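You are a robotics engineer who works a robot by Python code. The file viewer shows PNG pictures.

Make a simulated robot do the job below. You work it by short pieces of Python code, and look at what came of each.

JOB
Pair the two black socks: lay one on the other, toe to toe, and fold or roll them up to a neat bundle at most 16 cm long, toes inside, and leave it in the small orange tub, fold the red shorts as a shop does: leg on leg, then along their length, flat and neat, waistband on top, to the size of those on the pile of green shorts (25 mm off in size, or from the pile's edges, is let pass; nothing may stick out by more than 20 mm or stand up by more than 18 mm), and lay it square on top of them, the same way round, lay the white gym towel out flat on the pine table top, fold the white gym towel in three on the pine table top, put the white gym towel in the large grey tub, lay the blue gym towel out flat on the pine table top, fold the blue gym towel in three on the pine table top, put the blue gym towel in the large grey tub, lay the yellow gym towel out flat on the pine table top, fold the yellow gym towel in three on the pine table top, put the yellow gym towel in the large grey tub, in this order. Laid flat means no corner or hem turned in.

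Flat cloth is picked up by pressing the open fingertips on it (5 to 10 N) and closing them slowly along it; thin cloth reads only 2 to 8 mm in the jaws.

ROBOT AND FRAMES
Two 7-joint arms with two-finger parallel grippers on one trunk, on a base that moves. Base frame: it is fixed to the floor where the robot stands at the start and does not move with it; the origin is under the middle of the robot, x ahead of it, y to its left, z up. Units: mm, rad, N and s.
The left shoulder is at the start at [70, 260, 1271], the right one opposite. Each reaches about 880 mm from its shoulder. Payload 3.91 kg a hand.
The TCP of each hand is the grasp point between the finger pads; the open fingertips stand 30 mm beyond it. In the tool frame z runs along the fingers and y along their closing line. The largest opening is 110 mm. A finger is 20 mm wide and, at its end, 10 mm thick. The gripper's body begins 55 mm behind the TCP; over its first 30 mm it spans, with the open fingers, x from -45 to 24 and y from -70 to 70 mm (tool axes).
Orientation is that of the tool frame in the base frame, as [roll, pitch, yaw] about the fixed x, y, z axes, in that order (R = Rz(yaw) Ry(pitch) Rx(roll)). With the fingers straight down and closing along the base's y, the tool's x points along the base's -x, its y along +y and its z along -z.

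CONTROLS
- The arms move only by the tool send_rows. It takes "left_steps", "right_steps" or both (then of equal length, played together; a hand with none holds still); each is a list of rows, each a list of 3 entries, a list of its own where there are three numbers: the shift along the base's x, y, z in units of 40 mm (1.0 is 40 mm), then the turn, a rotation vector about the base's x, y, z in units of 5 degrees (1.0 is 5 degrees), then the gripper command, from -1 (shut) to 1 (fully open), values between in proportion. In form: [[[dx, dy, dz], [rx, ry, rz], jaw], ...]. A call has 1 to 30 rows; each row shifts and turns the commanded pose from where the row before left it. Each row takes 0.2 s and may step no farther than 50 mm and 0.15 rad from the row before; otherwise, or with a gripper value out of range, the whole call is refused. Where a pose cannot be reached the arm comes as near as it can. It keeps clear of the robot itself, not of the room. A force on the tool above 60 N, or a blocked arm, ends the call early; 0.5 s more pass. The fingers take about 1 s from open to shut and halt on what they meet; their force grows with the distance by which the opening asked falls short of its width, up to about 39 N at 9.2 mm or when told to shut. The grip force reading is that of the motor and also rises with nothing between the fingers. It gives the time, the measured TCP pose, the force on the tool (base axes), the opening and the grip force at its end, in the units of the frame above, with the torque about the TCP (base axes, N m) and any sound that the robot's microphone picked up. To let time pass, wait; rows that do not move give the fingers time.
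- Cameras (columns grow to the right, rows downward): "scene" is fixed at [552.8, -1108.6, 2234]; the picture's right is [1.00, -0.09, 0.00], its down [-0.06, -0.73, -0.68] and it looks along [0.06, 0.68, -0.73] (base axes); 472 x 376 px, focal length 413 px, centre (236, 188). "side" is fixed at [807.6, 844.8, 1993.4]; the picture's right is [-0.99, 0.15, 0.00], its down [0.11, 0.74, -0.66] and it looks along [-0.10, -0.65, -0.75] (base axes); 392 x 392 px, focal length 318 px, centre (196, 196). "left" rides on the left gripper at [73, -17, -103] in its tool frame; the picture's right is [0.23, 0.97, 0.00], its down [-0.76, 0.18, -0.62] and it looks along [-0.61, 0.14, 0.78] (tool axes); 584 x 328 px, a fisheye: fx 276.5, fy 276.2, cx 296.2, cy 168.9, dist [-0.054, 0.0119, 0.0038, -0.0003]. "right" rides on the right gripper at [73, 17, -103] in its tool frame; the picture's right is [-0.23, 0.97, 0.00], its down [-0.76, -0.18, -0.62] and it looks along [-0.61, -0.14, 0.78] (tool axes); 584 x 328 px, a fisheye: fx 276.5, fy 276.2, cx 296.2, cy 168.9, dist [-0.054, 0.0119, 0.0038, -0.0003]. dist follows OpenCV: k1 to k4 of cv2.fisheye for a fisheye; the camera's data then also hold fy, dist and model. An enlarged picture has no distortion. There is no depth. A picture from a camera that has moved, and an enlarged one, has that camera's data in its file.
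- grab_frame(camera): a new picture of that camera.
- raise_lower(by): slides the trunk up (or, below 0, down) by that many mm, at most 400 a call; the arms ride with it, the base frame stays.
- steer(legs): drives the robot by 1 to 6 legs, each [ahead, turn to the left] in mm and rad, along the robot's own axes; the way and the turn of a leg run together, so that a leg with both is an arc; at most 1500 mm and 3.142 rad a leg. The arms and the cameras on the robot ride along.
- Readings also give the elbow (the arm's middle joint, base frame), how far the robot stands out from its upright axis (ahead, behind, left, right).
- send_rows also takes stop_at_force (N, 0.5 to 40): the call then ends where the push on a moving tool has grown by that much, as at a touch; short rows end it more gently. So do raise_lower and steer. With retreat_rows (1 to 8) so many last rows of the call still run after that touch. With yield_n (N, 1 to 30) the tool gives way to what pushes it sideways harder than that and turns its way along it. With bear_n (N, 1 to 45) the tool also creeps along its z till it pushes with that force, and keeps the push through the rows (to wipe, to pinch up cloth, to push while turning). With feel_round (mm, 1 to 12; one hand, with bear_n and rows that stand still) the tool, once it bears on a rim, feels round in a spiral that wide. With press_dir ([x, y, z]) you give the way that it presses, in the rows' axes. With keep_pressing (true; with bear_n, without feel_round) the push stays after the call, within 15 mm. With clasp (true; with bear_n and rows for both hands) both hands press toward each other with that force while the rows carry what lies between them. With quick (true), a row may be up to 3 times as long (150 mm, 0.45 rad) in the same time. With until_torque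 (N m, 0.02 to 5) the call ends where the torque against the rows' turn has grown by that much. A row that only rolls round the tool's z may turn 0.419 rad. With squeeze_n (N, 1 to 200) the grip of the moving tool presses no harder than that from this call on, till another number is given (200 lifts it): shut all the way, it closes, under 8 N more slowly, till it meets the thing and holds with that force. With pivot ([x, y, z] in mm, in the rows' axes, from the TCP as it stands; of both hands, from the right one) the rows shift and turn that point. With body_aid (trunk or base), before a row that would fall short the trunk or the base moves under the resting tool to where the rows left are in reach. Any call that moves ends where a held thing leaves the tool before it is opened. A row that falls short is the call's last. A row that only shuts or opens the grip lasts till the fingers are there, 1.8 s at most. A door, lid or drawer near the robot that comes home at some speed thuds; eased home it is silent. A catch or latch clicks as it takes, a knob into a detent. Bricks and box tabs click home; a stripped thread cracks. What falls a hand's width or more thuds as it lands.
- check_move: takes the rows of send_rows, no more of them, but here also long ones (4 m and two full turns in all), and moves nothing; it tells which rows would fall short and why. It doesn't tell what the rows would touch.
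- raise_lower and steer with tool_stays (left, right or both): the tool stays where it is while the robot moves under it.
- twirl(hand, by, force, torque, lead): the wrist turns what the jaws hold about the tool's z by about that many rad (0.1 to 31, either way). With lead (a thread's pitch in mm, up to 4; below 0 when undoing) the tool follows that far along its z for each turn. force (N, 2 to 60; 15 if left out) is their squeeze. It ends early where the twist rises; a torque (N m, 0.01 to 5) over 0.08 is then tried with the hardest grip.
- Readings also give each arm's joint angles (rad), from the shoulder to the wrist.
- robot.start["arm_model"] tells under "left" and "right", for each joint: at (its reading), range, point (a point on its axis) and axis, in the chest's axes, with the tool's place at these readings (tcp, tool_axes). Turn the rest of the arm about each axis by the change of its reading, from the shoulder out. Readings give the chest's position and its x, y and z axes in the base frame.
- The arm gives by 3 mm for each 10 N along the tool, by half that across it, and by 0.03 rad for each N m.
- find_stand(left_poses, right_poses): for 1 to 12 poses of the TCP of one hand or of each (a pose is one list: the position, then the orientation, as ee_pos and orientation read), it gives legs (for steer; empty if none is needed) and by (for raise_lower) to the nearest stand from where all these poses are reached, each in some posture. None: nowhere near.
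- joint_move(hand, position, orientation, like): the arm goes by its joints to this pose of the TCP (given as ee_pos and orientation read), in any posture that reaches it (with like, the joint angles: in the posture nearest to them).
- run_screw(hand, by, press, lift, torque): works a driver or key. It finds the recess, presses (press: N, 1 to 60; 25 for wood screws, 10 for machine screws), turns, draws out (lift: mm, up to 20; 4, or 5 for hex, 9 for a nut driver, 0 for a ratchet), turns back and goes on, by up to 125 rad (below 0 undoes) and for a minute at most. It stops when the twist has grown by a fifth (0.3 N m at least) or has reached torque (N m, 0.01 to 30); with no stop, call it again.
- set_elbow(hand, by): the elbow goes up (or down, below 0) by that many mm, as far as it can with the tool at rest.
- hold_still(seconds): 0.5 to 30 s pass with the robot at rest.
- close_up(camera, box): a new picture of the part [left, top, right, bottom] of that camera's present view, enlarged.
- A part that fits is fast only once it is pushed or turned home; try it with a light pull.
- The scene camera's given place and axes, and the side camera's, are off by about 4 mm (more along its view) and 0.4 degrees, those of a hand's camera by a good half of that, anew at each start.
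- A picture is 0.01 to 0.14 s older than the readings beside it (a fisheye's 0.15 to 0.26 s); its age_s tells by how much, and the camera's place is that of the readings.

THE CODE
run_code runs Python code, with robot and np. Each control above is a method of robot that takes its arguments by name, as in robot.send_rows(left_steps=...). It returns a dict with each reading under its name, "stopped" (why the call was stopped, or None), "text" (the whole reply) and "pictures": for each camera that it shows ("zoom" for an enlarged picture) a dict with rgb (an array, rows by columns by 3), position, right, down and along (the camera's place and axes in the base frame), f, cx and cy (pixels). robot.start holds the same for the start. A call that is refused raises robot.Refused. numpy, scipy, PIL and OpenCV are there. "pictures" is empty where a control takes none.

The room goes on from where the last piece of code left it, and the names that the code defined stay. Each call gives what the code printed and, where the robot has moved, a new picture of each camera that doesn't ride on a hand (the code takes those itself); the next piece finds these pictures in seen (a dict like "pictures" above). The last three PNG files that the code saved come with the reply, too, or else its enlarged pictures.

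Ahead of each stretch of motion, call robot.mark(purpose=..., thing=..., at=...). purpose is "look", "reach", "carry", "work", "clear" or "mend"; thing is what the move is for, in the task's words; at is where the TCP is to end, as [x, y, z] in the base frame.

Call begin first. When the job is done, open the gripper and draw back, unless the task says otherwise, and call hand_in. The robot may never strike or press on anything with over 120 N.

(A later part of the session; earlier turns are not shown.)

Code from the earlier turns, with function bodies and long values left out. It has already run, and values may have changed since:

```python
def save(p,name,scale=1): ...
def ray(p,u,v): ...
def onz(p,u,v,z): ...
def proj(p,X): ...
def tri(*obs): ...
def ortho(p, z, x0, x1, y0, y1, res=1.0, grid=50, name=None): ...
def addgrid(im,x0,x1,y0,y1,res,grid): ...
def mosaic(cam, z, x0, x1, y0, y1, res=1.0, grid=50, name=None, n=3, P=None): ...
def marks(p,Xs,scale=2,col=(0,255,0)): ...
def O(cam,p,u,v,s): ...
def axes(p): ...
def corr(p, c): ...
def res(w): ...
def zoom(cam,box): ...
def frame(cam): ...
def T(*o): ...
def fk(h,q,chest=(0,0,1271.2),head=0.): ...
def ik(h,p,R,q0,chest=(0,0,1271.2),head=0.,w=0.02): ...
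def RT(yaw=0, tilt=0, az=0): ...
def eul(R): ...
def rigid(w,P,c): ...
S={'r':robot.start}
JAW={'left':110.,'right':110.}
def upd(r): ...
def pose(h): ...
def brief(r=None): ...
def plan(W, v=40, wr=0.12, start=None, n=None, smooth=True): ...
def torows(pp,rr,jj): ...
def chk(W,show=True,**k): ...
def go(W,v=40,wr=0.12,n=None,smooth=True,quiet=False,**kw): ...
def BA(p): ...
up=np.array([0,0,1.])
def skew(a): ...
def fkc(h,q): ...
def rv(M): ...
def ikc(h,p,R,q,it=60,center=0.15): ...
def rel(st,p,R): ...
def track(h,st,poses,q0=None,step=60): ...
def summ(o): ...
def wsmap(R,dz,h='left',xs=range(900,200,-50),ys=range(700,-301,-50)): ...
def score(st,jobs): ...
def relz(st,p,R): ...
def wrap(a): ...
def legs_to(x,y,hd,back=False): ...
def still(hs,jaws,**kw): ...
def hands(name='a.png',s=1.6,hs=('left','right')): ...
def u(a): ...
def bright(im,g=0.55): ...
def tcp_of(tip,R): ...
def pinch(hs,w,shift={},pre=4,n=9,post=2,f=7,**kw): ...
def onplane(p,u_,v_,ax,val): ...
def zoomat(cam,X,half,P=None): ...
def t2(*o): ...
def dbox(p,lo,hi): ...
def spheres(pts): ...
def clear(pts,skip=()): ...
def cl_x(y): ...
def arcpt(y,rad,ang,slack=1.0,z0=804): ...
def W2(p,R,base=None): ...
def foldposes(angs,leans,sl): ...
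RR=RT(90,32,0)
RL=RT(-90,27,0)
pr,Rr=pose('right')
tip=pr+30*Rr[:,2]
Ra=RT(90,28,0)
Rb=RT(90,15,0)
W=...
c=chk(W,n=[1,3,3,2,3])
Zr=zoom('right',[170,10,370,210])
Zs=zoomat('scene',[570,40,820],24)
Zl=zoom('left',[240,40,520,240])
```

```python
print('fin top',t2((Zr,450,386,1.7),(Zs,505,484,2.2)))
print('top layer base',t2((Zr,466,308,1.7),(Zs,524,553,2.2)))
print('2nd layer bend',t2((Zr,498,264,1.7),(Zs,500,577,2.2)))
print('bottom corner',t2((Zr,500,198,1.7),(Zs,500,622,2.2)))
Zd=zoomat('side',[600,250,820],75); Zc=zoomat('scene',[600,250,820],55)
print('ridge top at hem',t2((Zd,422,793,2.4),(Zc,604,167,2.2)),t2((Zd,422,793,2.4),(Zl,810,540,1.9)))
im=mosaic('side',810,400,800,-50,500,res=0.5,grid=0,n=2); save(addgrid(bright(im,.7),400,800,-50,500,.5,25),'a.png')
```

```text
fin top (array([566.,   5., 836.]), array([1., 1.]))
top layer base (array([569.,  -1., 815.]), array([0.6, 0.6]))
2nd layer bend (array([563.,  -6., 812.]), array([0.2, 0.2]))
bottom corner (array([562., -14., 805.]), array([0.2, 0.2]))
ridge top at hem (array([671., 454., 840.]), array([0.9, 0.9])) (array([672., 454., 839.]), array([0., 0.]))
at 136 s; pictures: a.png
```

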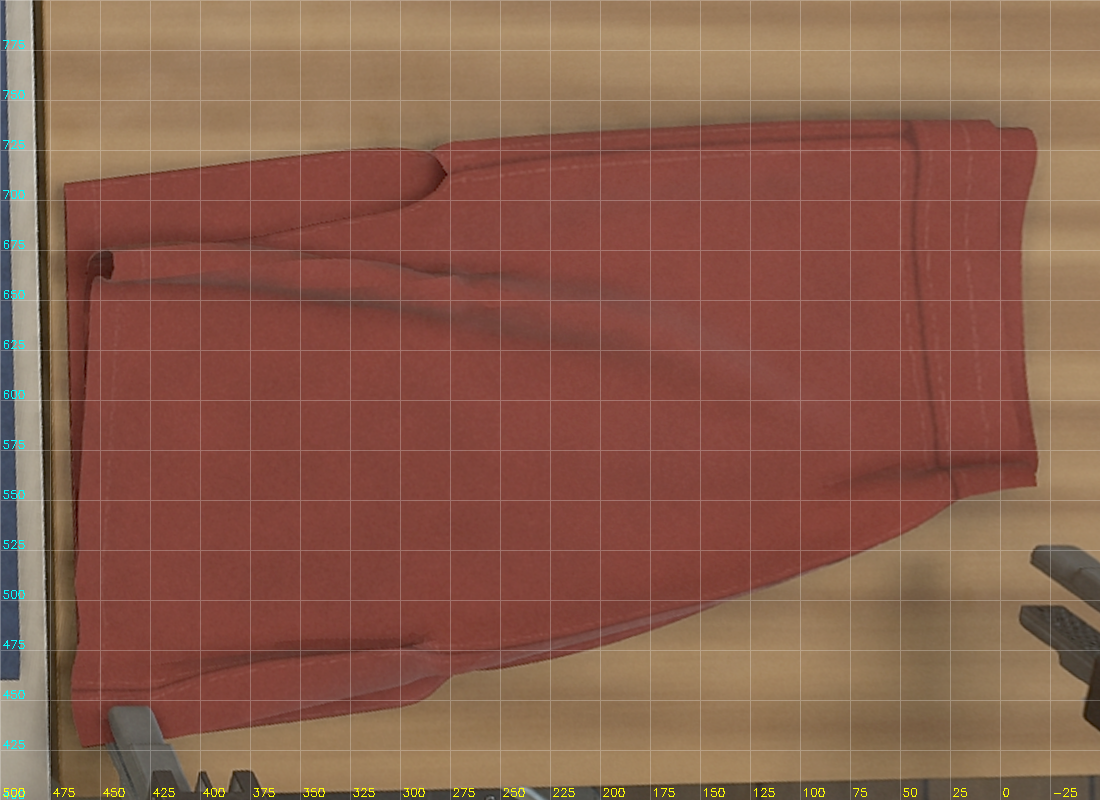

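```python
pl,Rl=pose('left'); tip=pl+30*Rl[:,2]; print(tip)
Ra=RT(-90,22,0); Rb=RT(-90,10,0)
W={'left':[(pl+[10,2,2],Rl,0),(pl+[7,2,1],Rl,20),(tcp_of([425,443,817],Ra),Ra,20),(tcp_of([408,443,826],Ra),Ra,20),(tcp_of([430,430,890],Rb),Rb,20)]}
c=chk(W,n=[2,3,3,2,3])
if 'short' not in c['text']:
    robot.mark(purpose='clear',thing='red shorts',at=W['left'][-1][0].tolist())
    go(W,n=[2,3,3,2,3]); hands(); save(bright(zoomat('side',[600,250,820],75)['rgb'],.7),'b.png',2.4);save(bright(zoomat('scene',[600,250,820],55)['rgb'],.7),'c.png',2.2)
```

```text
[443.16263663 441.44948932 820.54315694]
13 rows: every row is in reach
t 139.7 stopped: None | base [20.8, 80.3, 0.026] chest z 1150.5
  left [424.9, 430.2, 919.7] [170.4   0.   90. ] F [0.0, 0.2, -0.1] w 20.3 gf 0.0 elb [300.0, 641.0, 1248.0] q [ 2.04  0.94 -2.1   2.37 -1.24 -0.07  1.35]
  right [518.1, 29.4, 908.6] [-165.3   -0.4  -90.2] F [-0.1, -0.5, 0.1] w 20.3 gf 0.1 elb [456.0, -182.0, 1261.0] q [ 1.9   0.12 -1.97  1.93 -1.19 -0.06  1.8 ]
  >> left joints allow a turn about the tool's z of: [4.363, -1.571]
  off: {'left': [0.1, 0.2, 0.2]} 13 rows
at 140 s; pictures: scene, side, a.png, b.png, c.png
```

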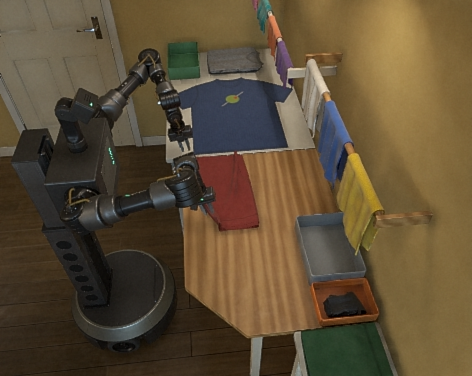

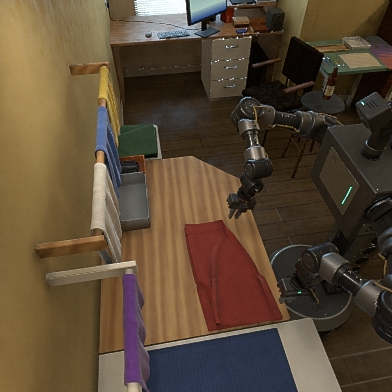

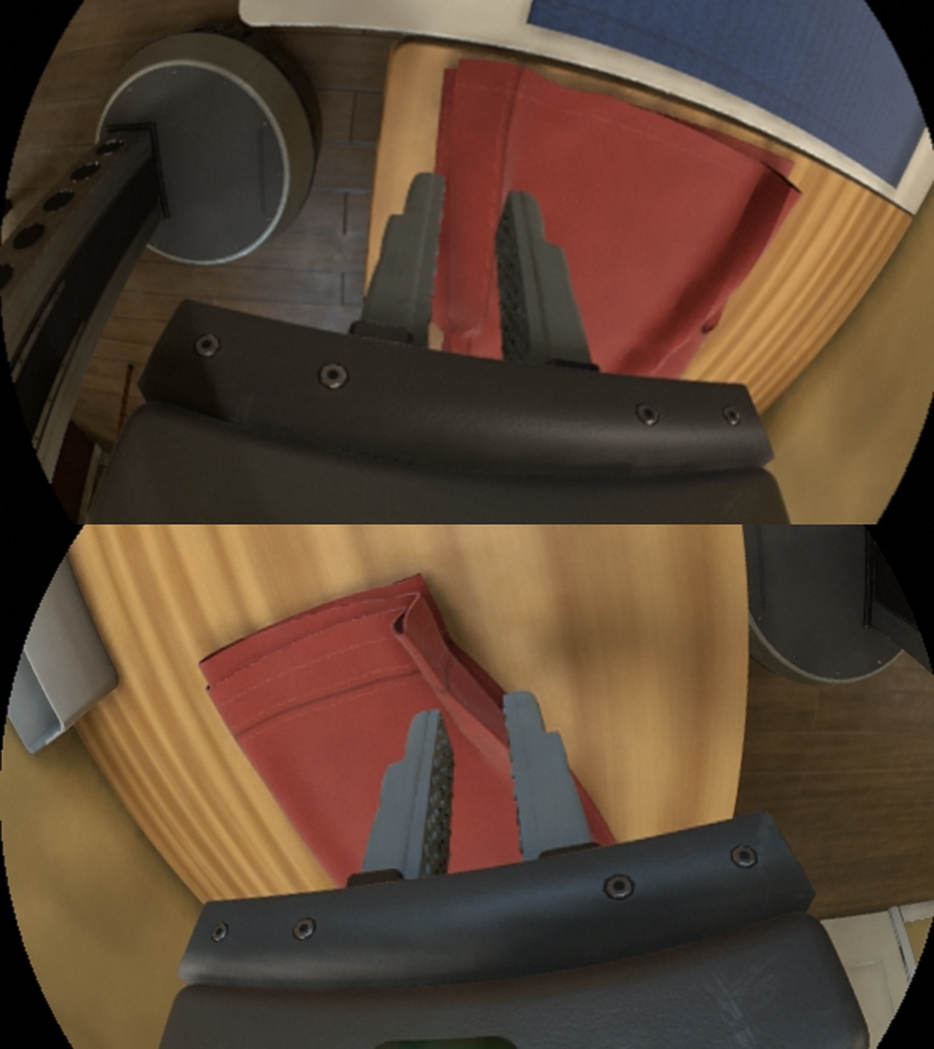

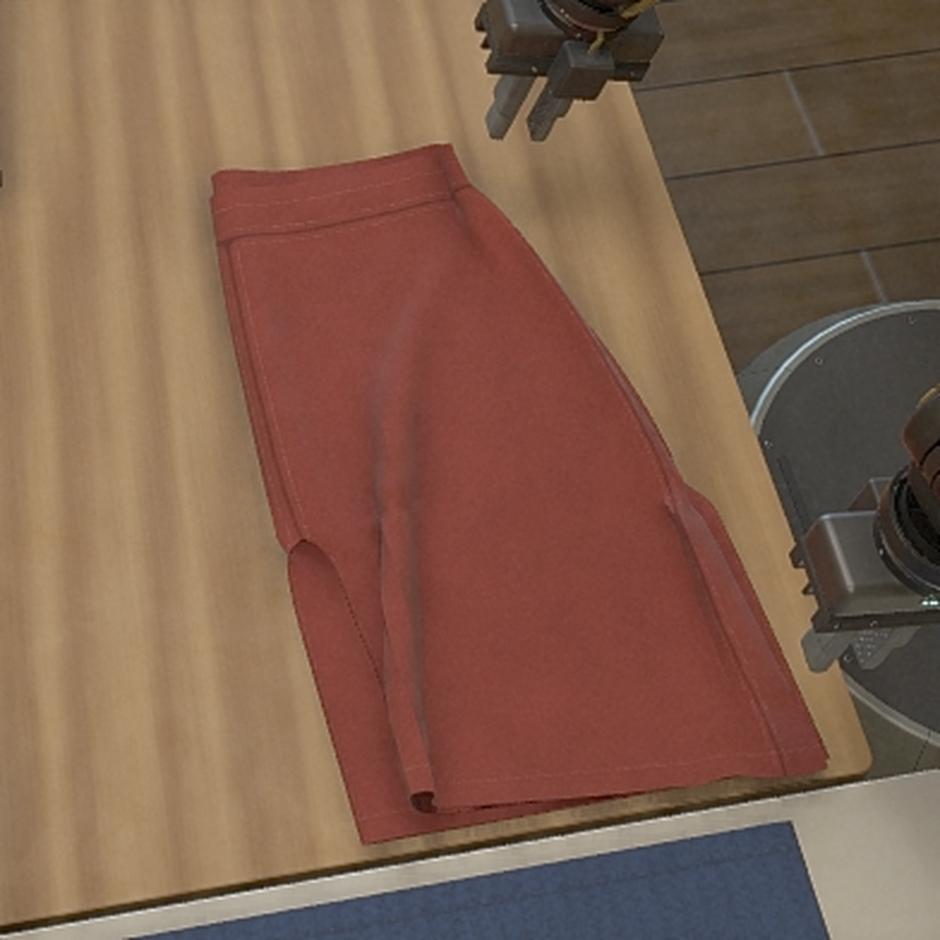

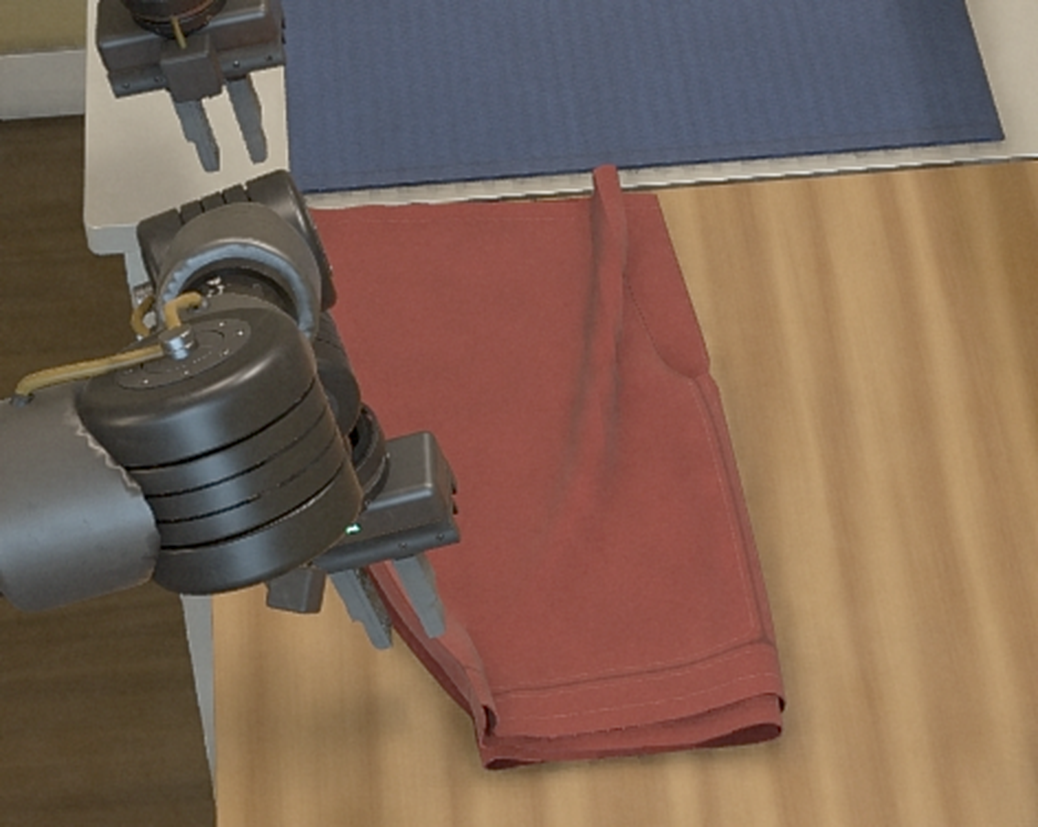

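```python
RL=RT(-90); RR=RT(90)
W={'left':[(tcp_of([560,330,880],RL),RL,52),(tcp_of([640,272,850],RL),RL,52),(tcp_of([648,268,826],RL),RL,52),(tcp_of([648,268,817],RL),RL,52)],
   'right':[(tcp_of([585,10,870],RR),RR,5),(tcp_of([592,7,826],RR),RR,0),(tcp_of([570,7,823],RR),RR,0),(tcp_of([555,7,817],RR),RR,0)]}
c=chk(W,n=[5,4,3,2])
if 'short' not in c['text']:
    robot.mark(purpose='work',thing='red shorts',at=W['left'][-1][0].tolist())
    go(W,n=[5,4,3,2],quiet=True)
    rowsL=[[[0,0,0],[0,0,0],52/55-1]]*6+[[[2/40,0,0],[0,0,0],float(j/55-1)] for j in np.linspace(56,76,6)]+[[[0,0,0],[0,0,0],76/55-1]]
    rowsR=[[[0,0,0],[0,0,0],-1]]*len(rowsL)
    upd(robot.send_rows(left_steps=rowsL,right_steps=rowsR,bear_n=3.5)); JAW['left']=76; brief()
    hands(); save(bright(zoomat('side',[600,250,820],75)['rgb'],.7),'b.png',2.4);save(bright(zoomat('scene',[600,250,820],55)['rgb'],.7),'c.png',2.2)
```

```text
14 rows: every row is in reach
t 145.7 stopped: None | base [20.7, 80.3, 0.026] chest z 1151.2
  left [659.0, 267.8, 835.7] [179.9  -0.2  90. ] F [-2.7, -0.4, 4.2] w 75.7 gf 0.1 elb [458.0, 379.0, 1179.0] q [ 1.69  0.13 -2.15  1.03 -1.13  0.38  0.93]
  right [554.4, 6.8, 835.9] [-1.799e+02  1.000e-01 -9.010e+01] F [0.5, -0.3, 2.5] w 0.0 gf 30.4 elb [469.0, -192.0, 1200.0] q [ 1.74  0.14 -2.06  1.57 -1.1   0.16  1.45]
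  >> left joints allow a turn about the tool's z of: [4.189, -2.269] | right joints allow a turn about the tool's z of: [1.571, -4.712]
at 146 s; pictures: scene, side, a.png, b.png, c.png
```

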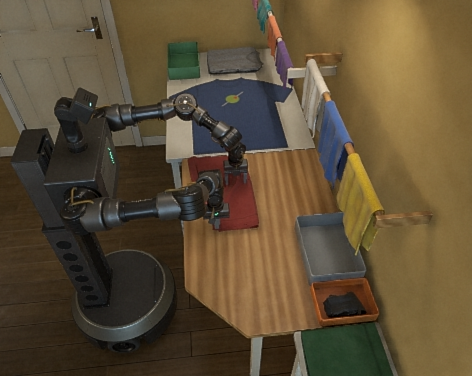

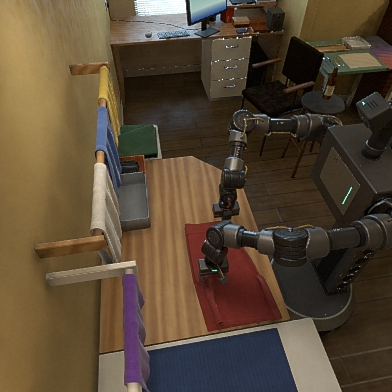

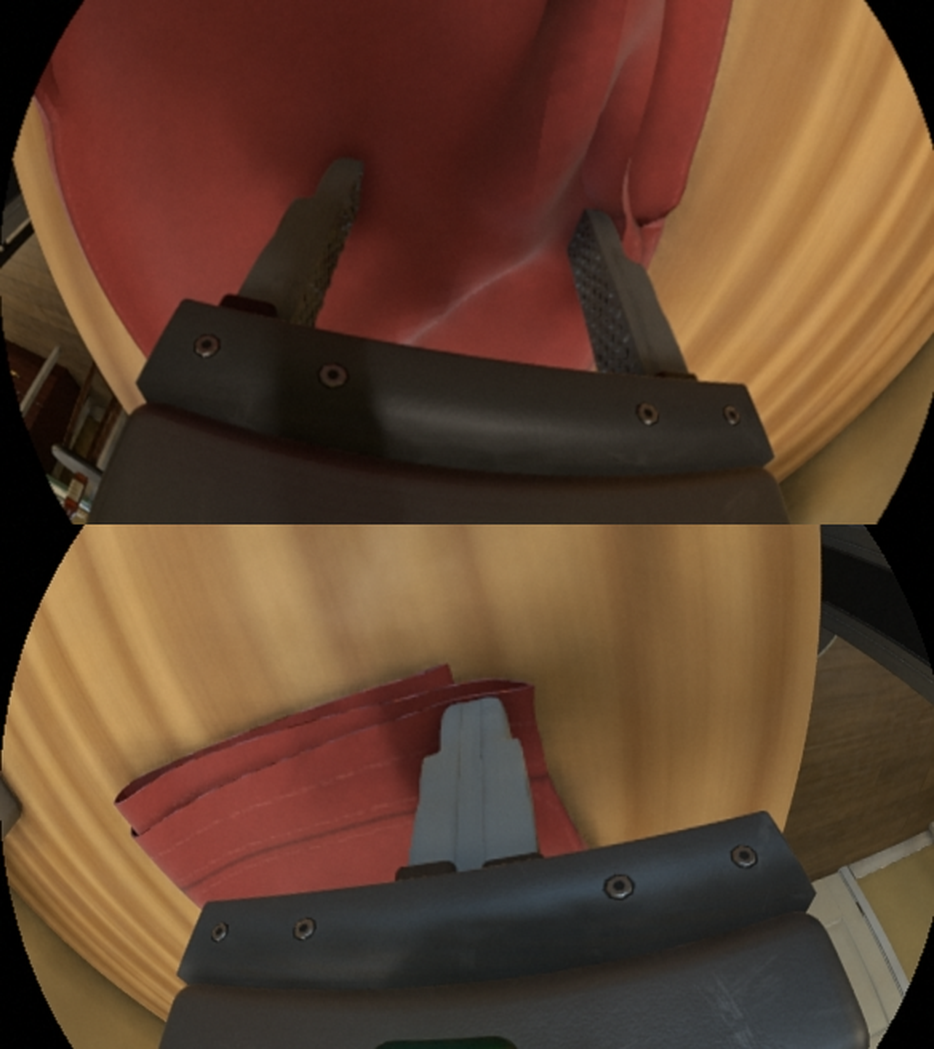

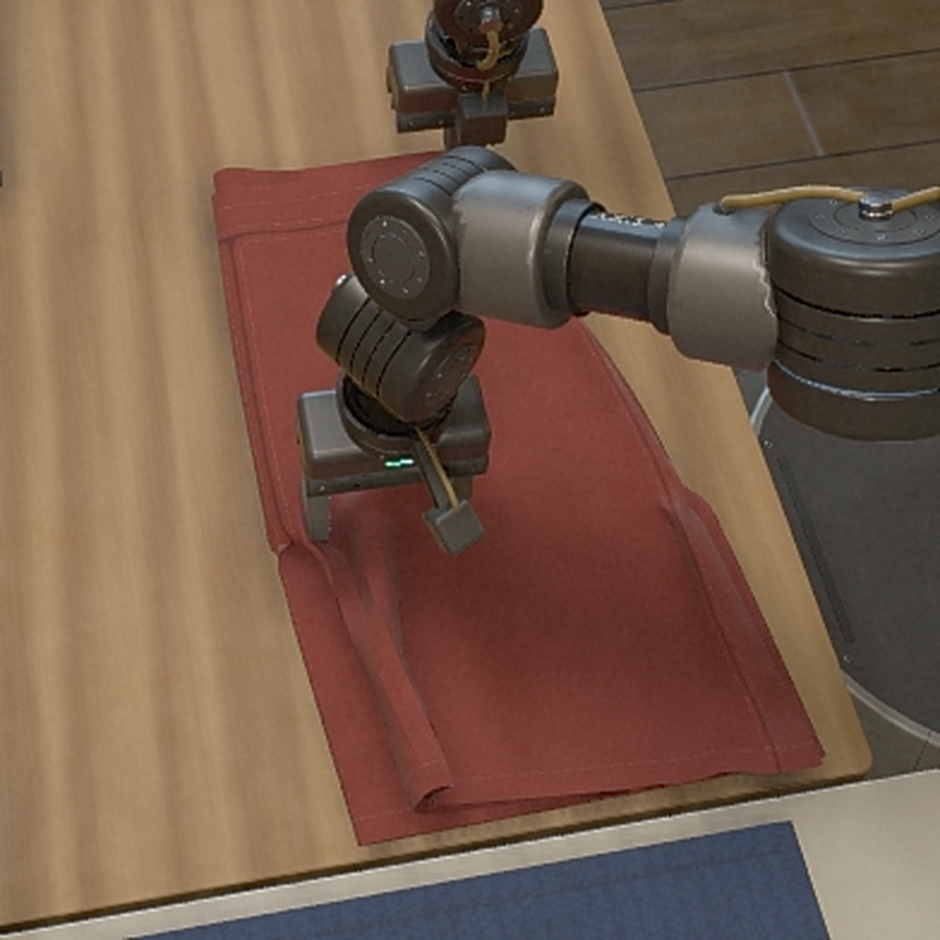

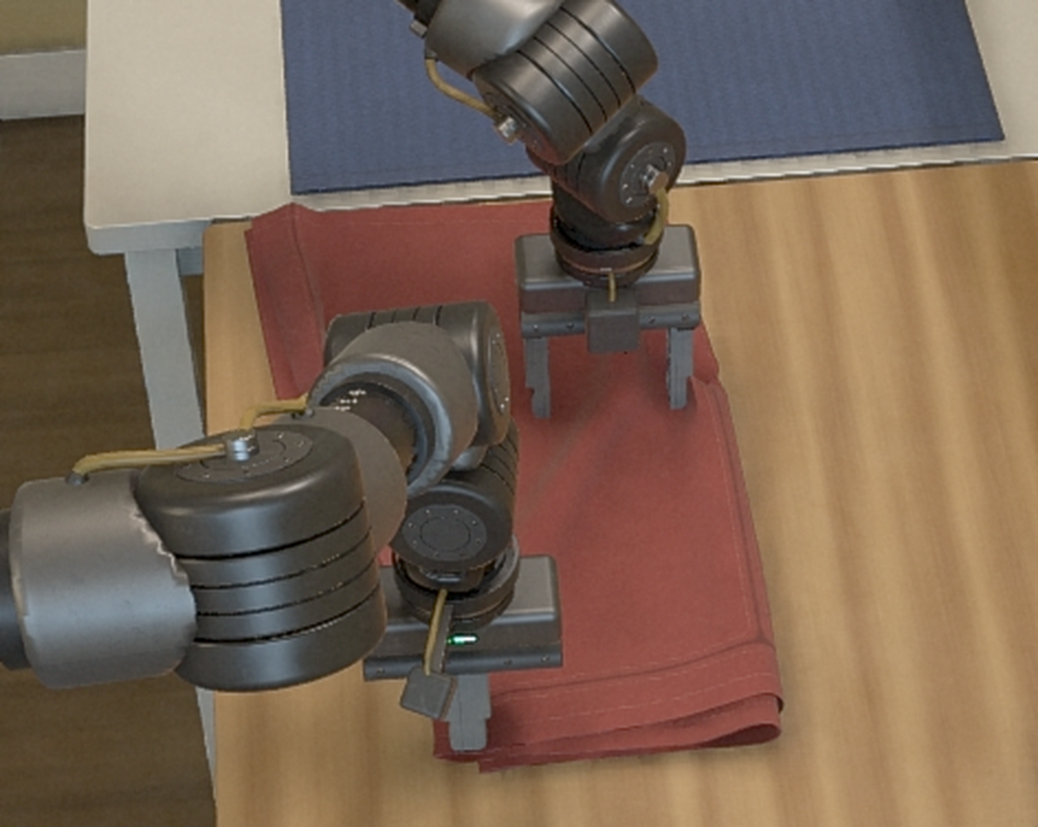

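```python
robot.mark(purpose='clear',thing='red shorts',at=[600,330,930])
W={'left':[(np.array([659,268,875.]),RT(-90),76),(np.array([620,330,940.]),RT(-130),64)],'right':[(np.array([554,7,875.]),RT(90),10),(np.array([470,90,940.]),RT(130),64)]}
c=chk(W,v=25)
if 'short' not in c['text']:
    go(W,v=25); hands(); save(bright(zoomat('side',[600,250,820],75)['rgb'],.7),'b.png',2.4);save(bright(zoomat('scene',[600,250,820],55)['rgb'],.7),'c.png',2.2)
```

```text
8 rows: every row is in reach
t 148.4 stopped: None | base [20.8, 80.3, 0.026] chest z 1150.6
  left [620.7, 330.8, 938.5] [179.9   0.5  49.8] F [0.3, -0.2, -0.2] w 62.9 gf 0.1 elb [423.0, 457.0, 1273.0] q [ 1.96  0.34 -2.2   1.4  -1.13  0.45  0.32]
  right [469.8, 90.6, 939.0] [-179.9   -0.2  -50.2] F [-0.3, -0.1, 0.1] w 64.2 gf 0.1 elb [445.0, -134.0, 1287.0] q [ 1.97 -0.   -1.92  1.81 -1.14  0.3   1.14]
  >> left joints allow a turn about the tool's z of: [3.491, -2.793] | right joints allow a turn about the tool's z of: [1.92, -4.363]
  off: {'left': [0.7, 0.8, -1.5], 'right': [-0.2, 0.6, -1.0]} 8 rows
at 148 s; pictures: scene, side, a.png, b.png, c.png
```

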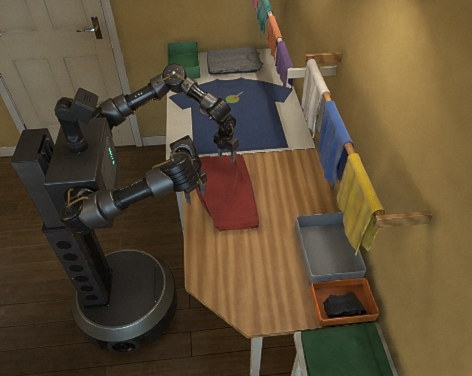

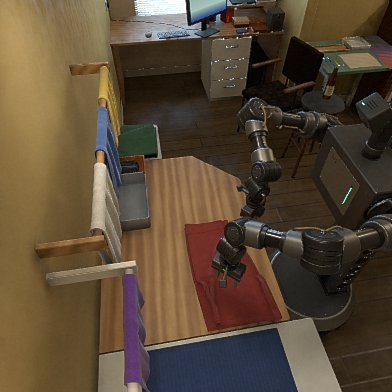

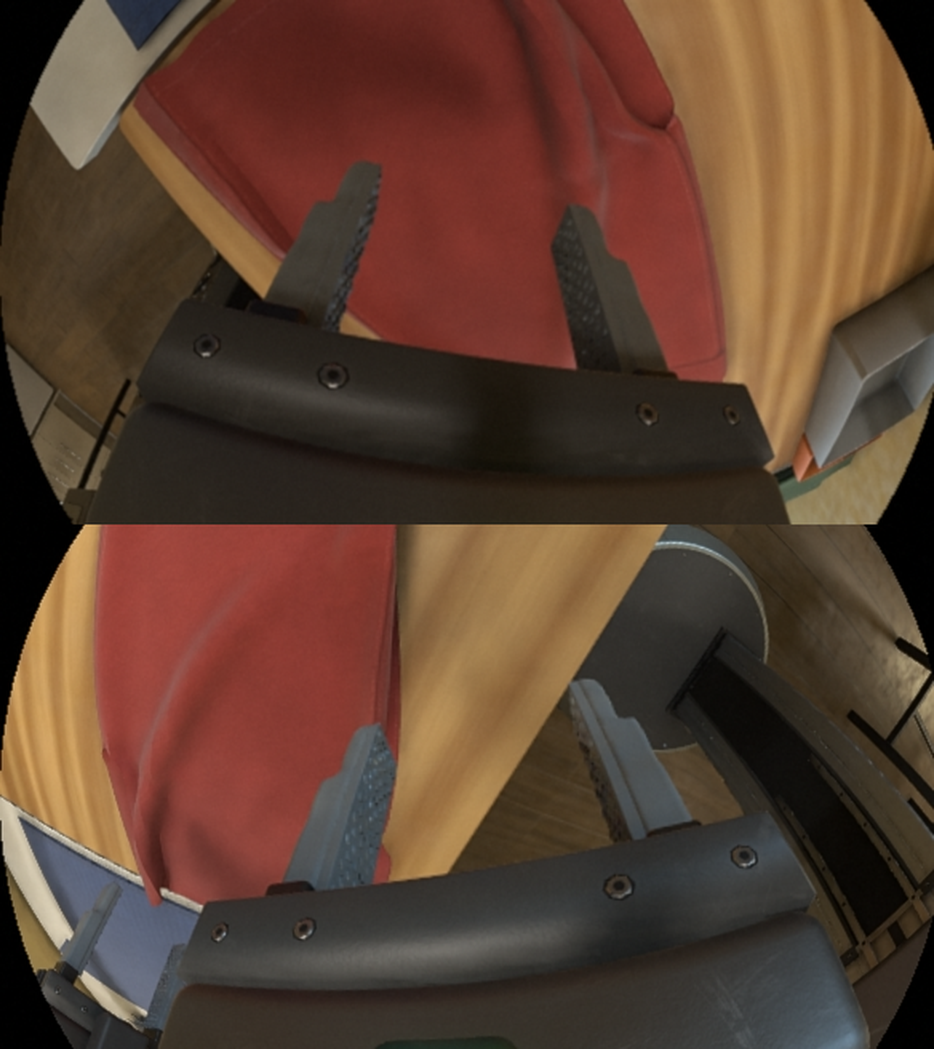

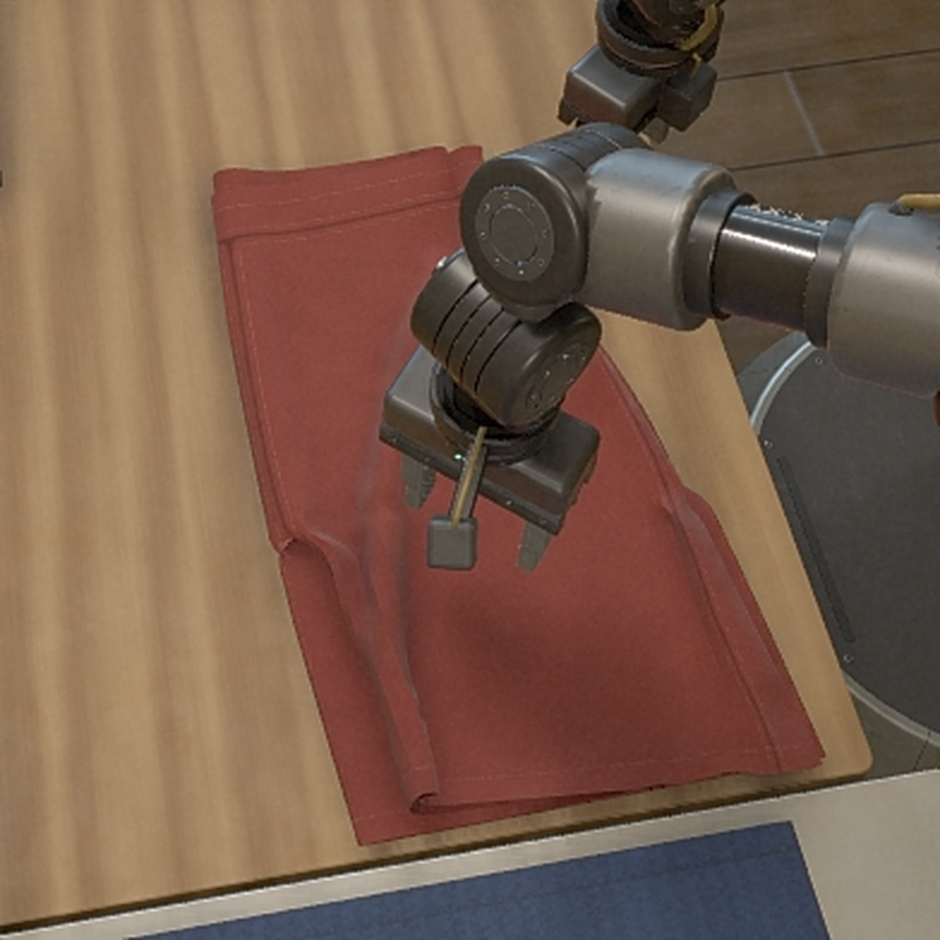

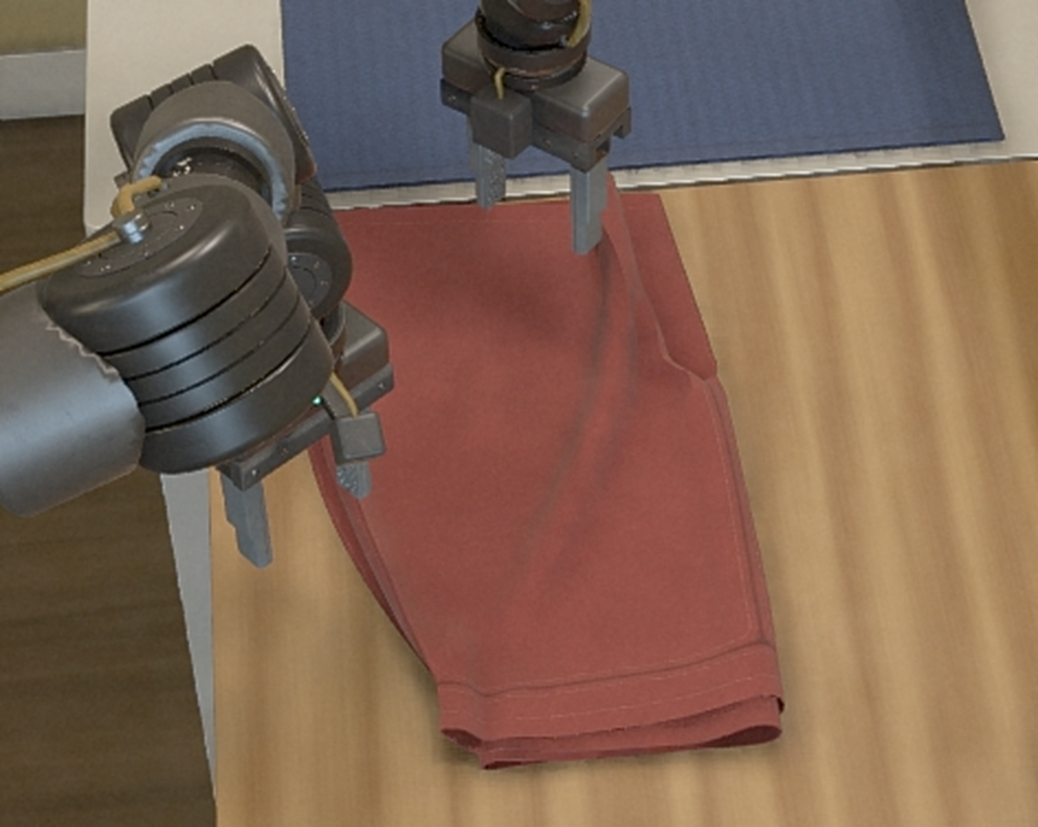

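```python
RL=RT(-180)
W={'left':[(tcp_of([618,400,860],RT(-165)),RT(-165),64),(tcp_of([628,408,819],RL),RL,64),(tcp_of([665,408,817],RL),RL,64),(tcp_of([688,408,818],RL),RL,64)]}
c=chk(W,v=[25,18,12,10])
if 'short' not in c['text']:
    robot.mark(purpose='work',thing='red shorts',at=W['left'][-1][0].tolist())
    go(W,v=[25,18,12,10])
    hands(hs=('left',),s=2); save(bright(zoomat('side',[650,380,820],50)['rgb'],.7),'b.png',2.4);save(bright(zoomat('scene',[650,380,820],35)['rgb'],.7),'c.png',2.2)
```

```text
16 rows: every row is in reach
t 151.9 stopped: None | base [20.8, 80.3, 0.026] chest z 1150.7
  left [687.8, 407.8, 847.5] [179.7  -0.4   0. ] F [-0.2, 0.0, 0.1] w 62.9 gf 0.0 elb [448.0, 437.0, 1176.0] q [ 1.69  0.28 -2.25  0.84 -1.13  0.5  -0.96]
  right [470.5, 90.0, 938.5] [-179.9   -0.2  -50.2] F [-0.2, -0.4, 0.1] w 64.2 gf 0.0 elb [445.0, -134.0, 1287.0] q [ 1.97 -0.   -1.92  1.81 -1.14  0.3   1.14]
  >> left joints allow a turn about the tool's z of: [2.269, -4.189]
  off: {'left': [-0.2, -0.2, -0.5]} 16 rows
at 152 s; pictures: scene, side, a.png, b.png, c.png
```

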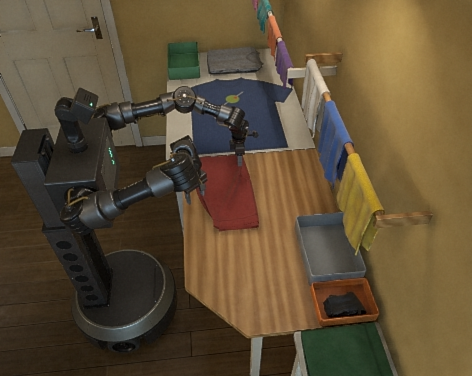

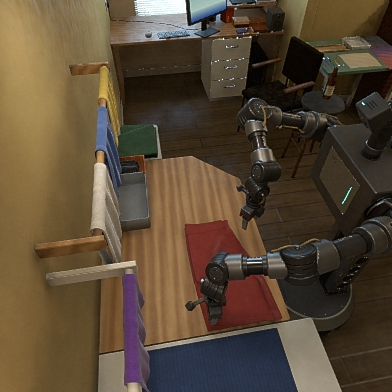

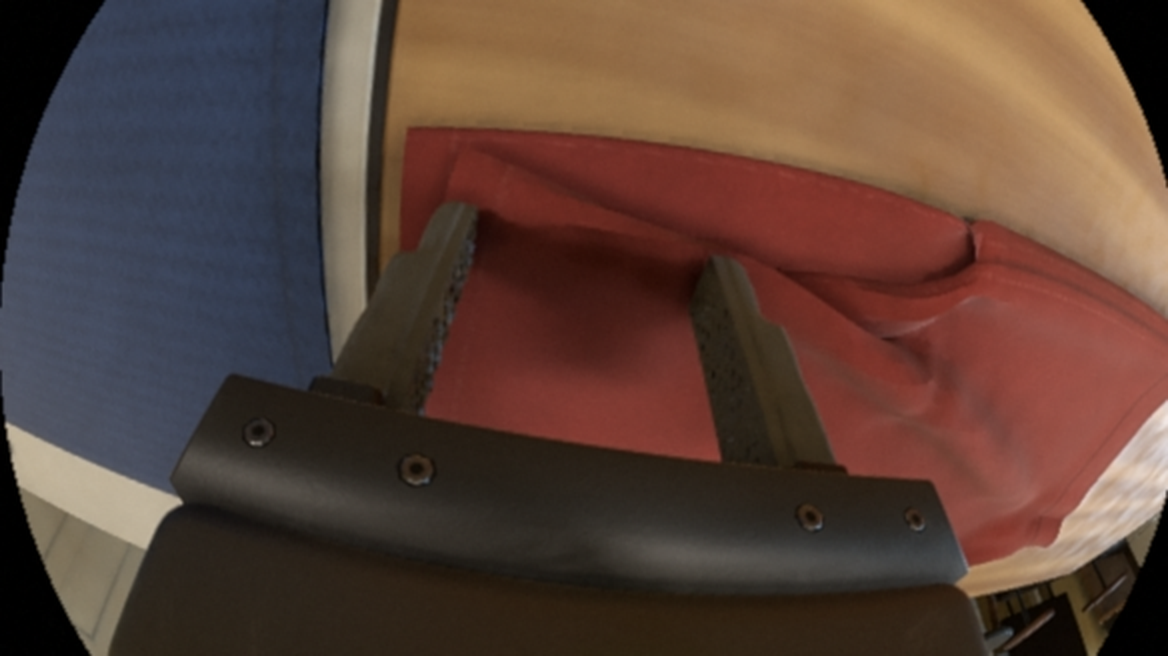

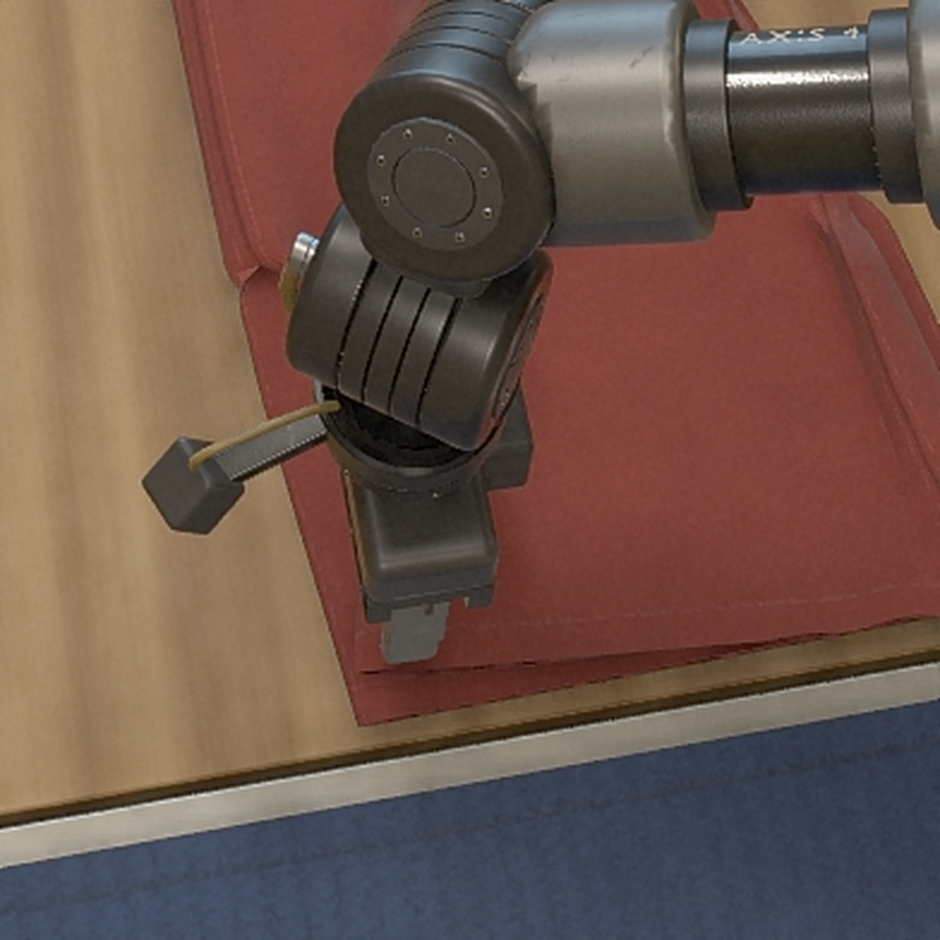

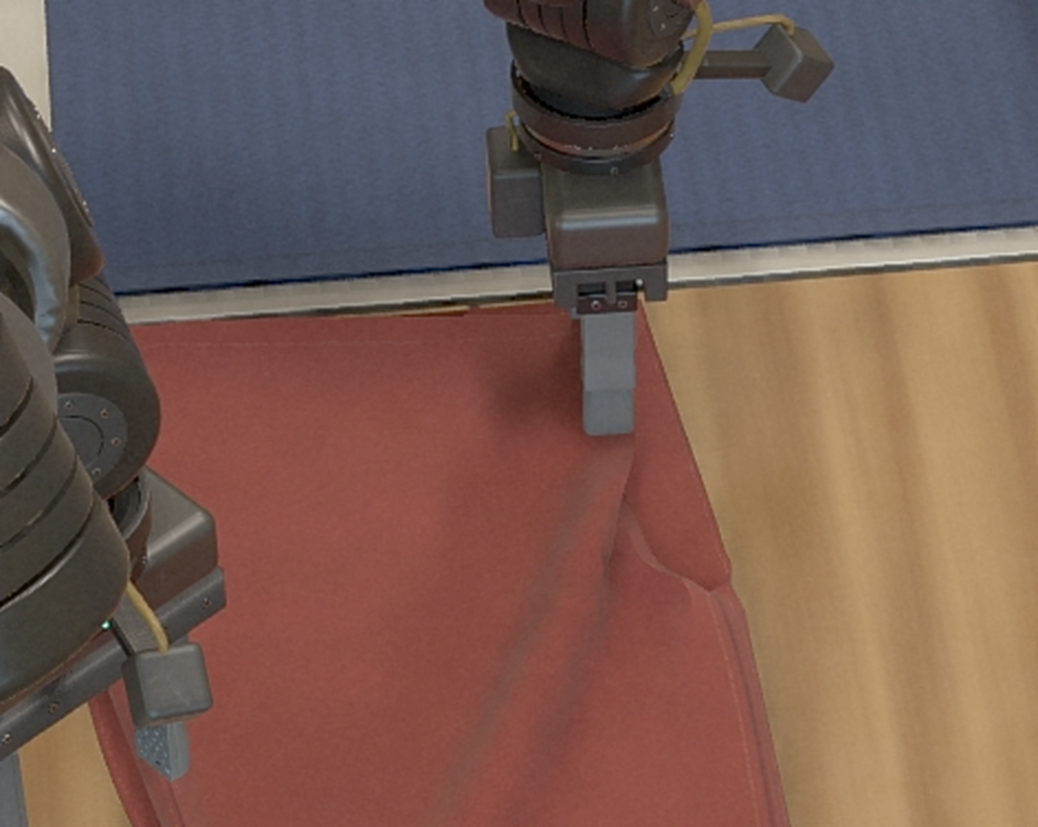

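```python
qL=np.array(S['r']['left_joint angles']); qR=np.array(S['r']['right_joint angles'])
def show(h,st,P,q):
    o=track(h,st,P,q); print(h,st,[(round(x['e']),round(float(x['m'].min()),2),int(x['m'].argmin()+1),clear(x['pts'])[0]) for x in o]); return o[-1]['q']
for st in[(130,105,0.28,1150),(130,110,0.3,1200),(110,100,0.28,1200)]:
    a=show('left',st,[([685,250,836],RT(180)),([685,250,980],RT(180))],qL); b=show('right',st,[([495,250,836],RT(180)),([495,250,980],RT(180))],qR)
def drape(y,l0=60,l1=65):
    P=[]
    for x,z,l in[(800,1130,35),(1075,1110,l0),(1040,1040,l0),(960,950,l1),(890,875,l1),(858,850,l1),(800,880,l1)]:
        R=RT(-90,l,0); P.append((tcp_of([x,y,z],R),R))
    return P
for st in[(280,-626,0,1280),(280,-626,0,1200),(240,-626,0,1280),(240,-626,0,1200),(320,-626,0,1280)]:
    show('left',st,drape(-531),a); show('right',st,drape(-721),b*[1,1,1,1,1,1,0]+[0,0,0,0,0,0,-1.7])
```

```text
left (130, 105, 0.28, 1150) [(0, 0.22, 2, 237), (0, 0.22, 2, 213)]
right (130, 105, 0.28, 1150) [(0, 0.22, 2, 298), (0, 0.24, 2, 337)]
left (130, 110, 0.3, 1200) [(0, 0.16, 2, 232), (0, 0.18, 2, 213)]
right (130, 110, 0.3, 1200) [(0, 0.25, 2, 288), (0, 0.25, 2, 314)]
left (110, 100, 0.28, 1200) [(0, 0.16, 2, 235), (0, 0.18, 2, 213)]
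right (110, 100, 0.28, 1200) [(0, 0.23, 2, 311), (0, 0.24, 2, 337)]
left (280, -626, 0, 1280) [(0, 0.3, 4, 238), (0, 0.37, 5, 73), (0, 0.64, 5, 89), (0, 0.62, 3, 159), (0, 0.28, 3, 186), (0, 0.22, 3, 187), (0, 0.27, 6, 211)]
right (280, -626, 0, 1280) [(0, 0.3, 4, 347), (0, 0.37, 5, 159), (0, 0.64, 2, 194), (0, 0.56, 3, 281), (0, 0.31, 3, 351), (0, 0.27, 3, 363), (0, 0.26, 6, 391)]
left (280, -626, 0, 1200) [(0, 0.36, 4, 238), (0, 0.38, 5, 73), (0, 0.49, 5, 89), (0, 0.37, 5, 159), (0, 0.49, 5, 213), (0, 0.41, 6, 218), (0, 0.2, 6, 262)]
right (280, -626, 0, 1200) [(0, 0.36, 4, 347), (0, 0.38, 5, 159), (0, 0.5, 5, 194), (0, 0.36, 5, 281), (0, 0.43, 5, 351), (0, 0.41, 6, 383), (0, 0.2, 6, 421)]
left (240, -626, 0, 1280) [(0, 0.38, 5, 238), (0, 0.38, 5, 73), (0, 0.61, 2, 89), (0, 0.69, 3, 173), (0, 0.38, 3, 240), (0, 0.22, 3, 239), (0, 0.16, 3, 228)]
right (240, -626, 0, 1280) [(0, 0.38, 5, 347), (0, 0.38, 5, 159), (0, 0.59, 2, 194), (0, 0.54, 3, 281), (0, 0.31, 3, 351), (0, 0.21, 3, 383), (0, 0.29, 3, 412)]
left (240, -626, 0, 1200) [(0, 0.38, 5, 238), (0, 0.38, 5, 73), (0, 0.59, 2, 89), (0, 0.61, 5, 163), (0, 0.63, 6, 236), (0, 0.55, 6, 236), (0, 0.33, 6, 274)]
right (240, -626, 0, 1200) [(0, 0.38, 5, 347), (0, 0.39, 5, 159), (0, 0.58, 2, 194), (0, 0.62, 5, 281), (0, 0.64, 6, 351), (0, 0.55, 6, 383), (0, 0.32, 6, 434)]
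left (320, -626, 0, 1280) [(0, 0.16, 4, 238), (0, 0.3, 4, 73), (0, 0.51, 5, 89), (0, 0.52, 5, 147), (0, 0.41, 3, 152), (0, 0.36, 6, 161), (0, 0.14, 6, 197)]
right (320, -626, 0, 1280) [(0, 0.16, 4, 347), (0, 0.3, 4, 159), (0, 0.51, 5, 194), (0, 0.51, 5, 281), (0, 0.43, 3, 329), (0, 0.35, 6, 338), (0, 0.13, 6, 369)]
at 152 s; pictures: none, as the robot has not moved
```

```python
cL=np.array([685,250,836.]); cR=np.array([495,250,836.])
st=(130,97,0.28,0)
pR,RRr=rel(st,cR+60*up,RT(180)); pR,RRr=W2(pR,RRr)
pl,_=pose('left'); pr,_=pose('right')
W={'left':[(pl+[2,-10,45],RT(180),66),(cL+60*up,RT(180),66)],'right':[((pr+pR)/2,RT(145),66),(pR,RRr,66)]}
c=chk(W,v=30)
if 'short' not in c['text']:
    robot.mark(purpose='reach',thing='red shorts',at=cL.tolist())
    go(W,v=30,quiet=True)
    upd(robot.steer(legs=[[111,0.254]],tool_stays='left')); brief()
    W={'left':[(cL+12*up,RT(180),66)],'right':[(cR+12*up,RT(180),66)]}
    c=chk(W,v=20)
    if 'short' not in c['text']: go(W,v=20)
    hands(); save(bright(zoomat('scene',[600,250,820],55)['rgb'],.7),'c.png',2.2)
```

```text
8 rows: every row is in reach
t 157.5 stopped: None | base [123.5, 101.7, 0.27] chest z 1150.6
  left [683.9, 247.8, 896.2] [-1.796e+02  1.000e-01  0.000e+00] F [0.1, -0.1, -0.1] w 65.8 gf 0.1 elb [496.0, 388.0, 1212.0] q [ 1.77 -0.15 -1.97  1.1  -1.28  0.36 -0.58]
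  right [495.6, 249.7, 896.5] [1.8e+02 3.0e-01 1.0e-01] F [-0.2, -0.4, 0.1] w 67.1 gf 0.2 elb [575.0, 51.0, 1268.0] q [ 1.93 -0.16 -1.96  1.86 -1.05  0.22  0.72]
3 rows: every row is in reach
t 158.7 stopped: None | base [123.6, 101.7, 0.27] chest z 1151.2
  left [684.5, 249.8, 848.1] [1.8e+02 1.0e-01 0.0e+00] F [0.0, -0.1, 0.1] w 65.8 gf 0.0 elb [499.0, 386.0, 1186.0] q [ 1.7  -0.16 -2.06  1.09 -1.17  0.35 -0.56]
  right [494.6, 250.3, 847.9] [ 1.798e+02 -2.000e-01  1.000e-01] F [0.1, -0.3, -0.1] w 67.1 gf 0.1 elb [579.0, 64.0, 1231.0] q [ 1.83 -0.2  -2.02  1.82 -1.03  0.12  0.7 ]
  >> left joints allow a turn about the tool's z of: [2.793, -3.665] | right joints allow a turn about the tool's z of: [2.269, -3.142]
  off: {'left': [-0.5, -0.2, 0.1], 'right': [-0.4, 0.3, -0.1]} 3 rows
at 159 s; pictures: scene, side, a.png, c.png
```

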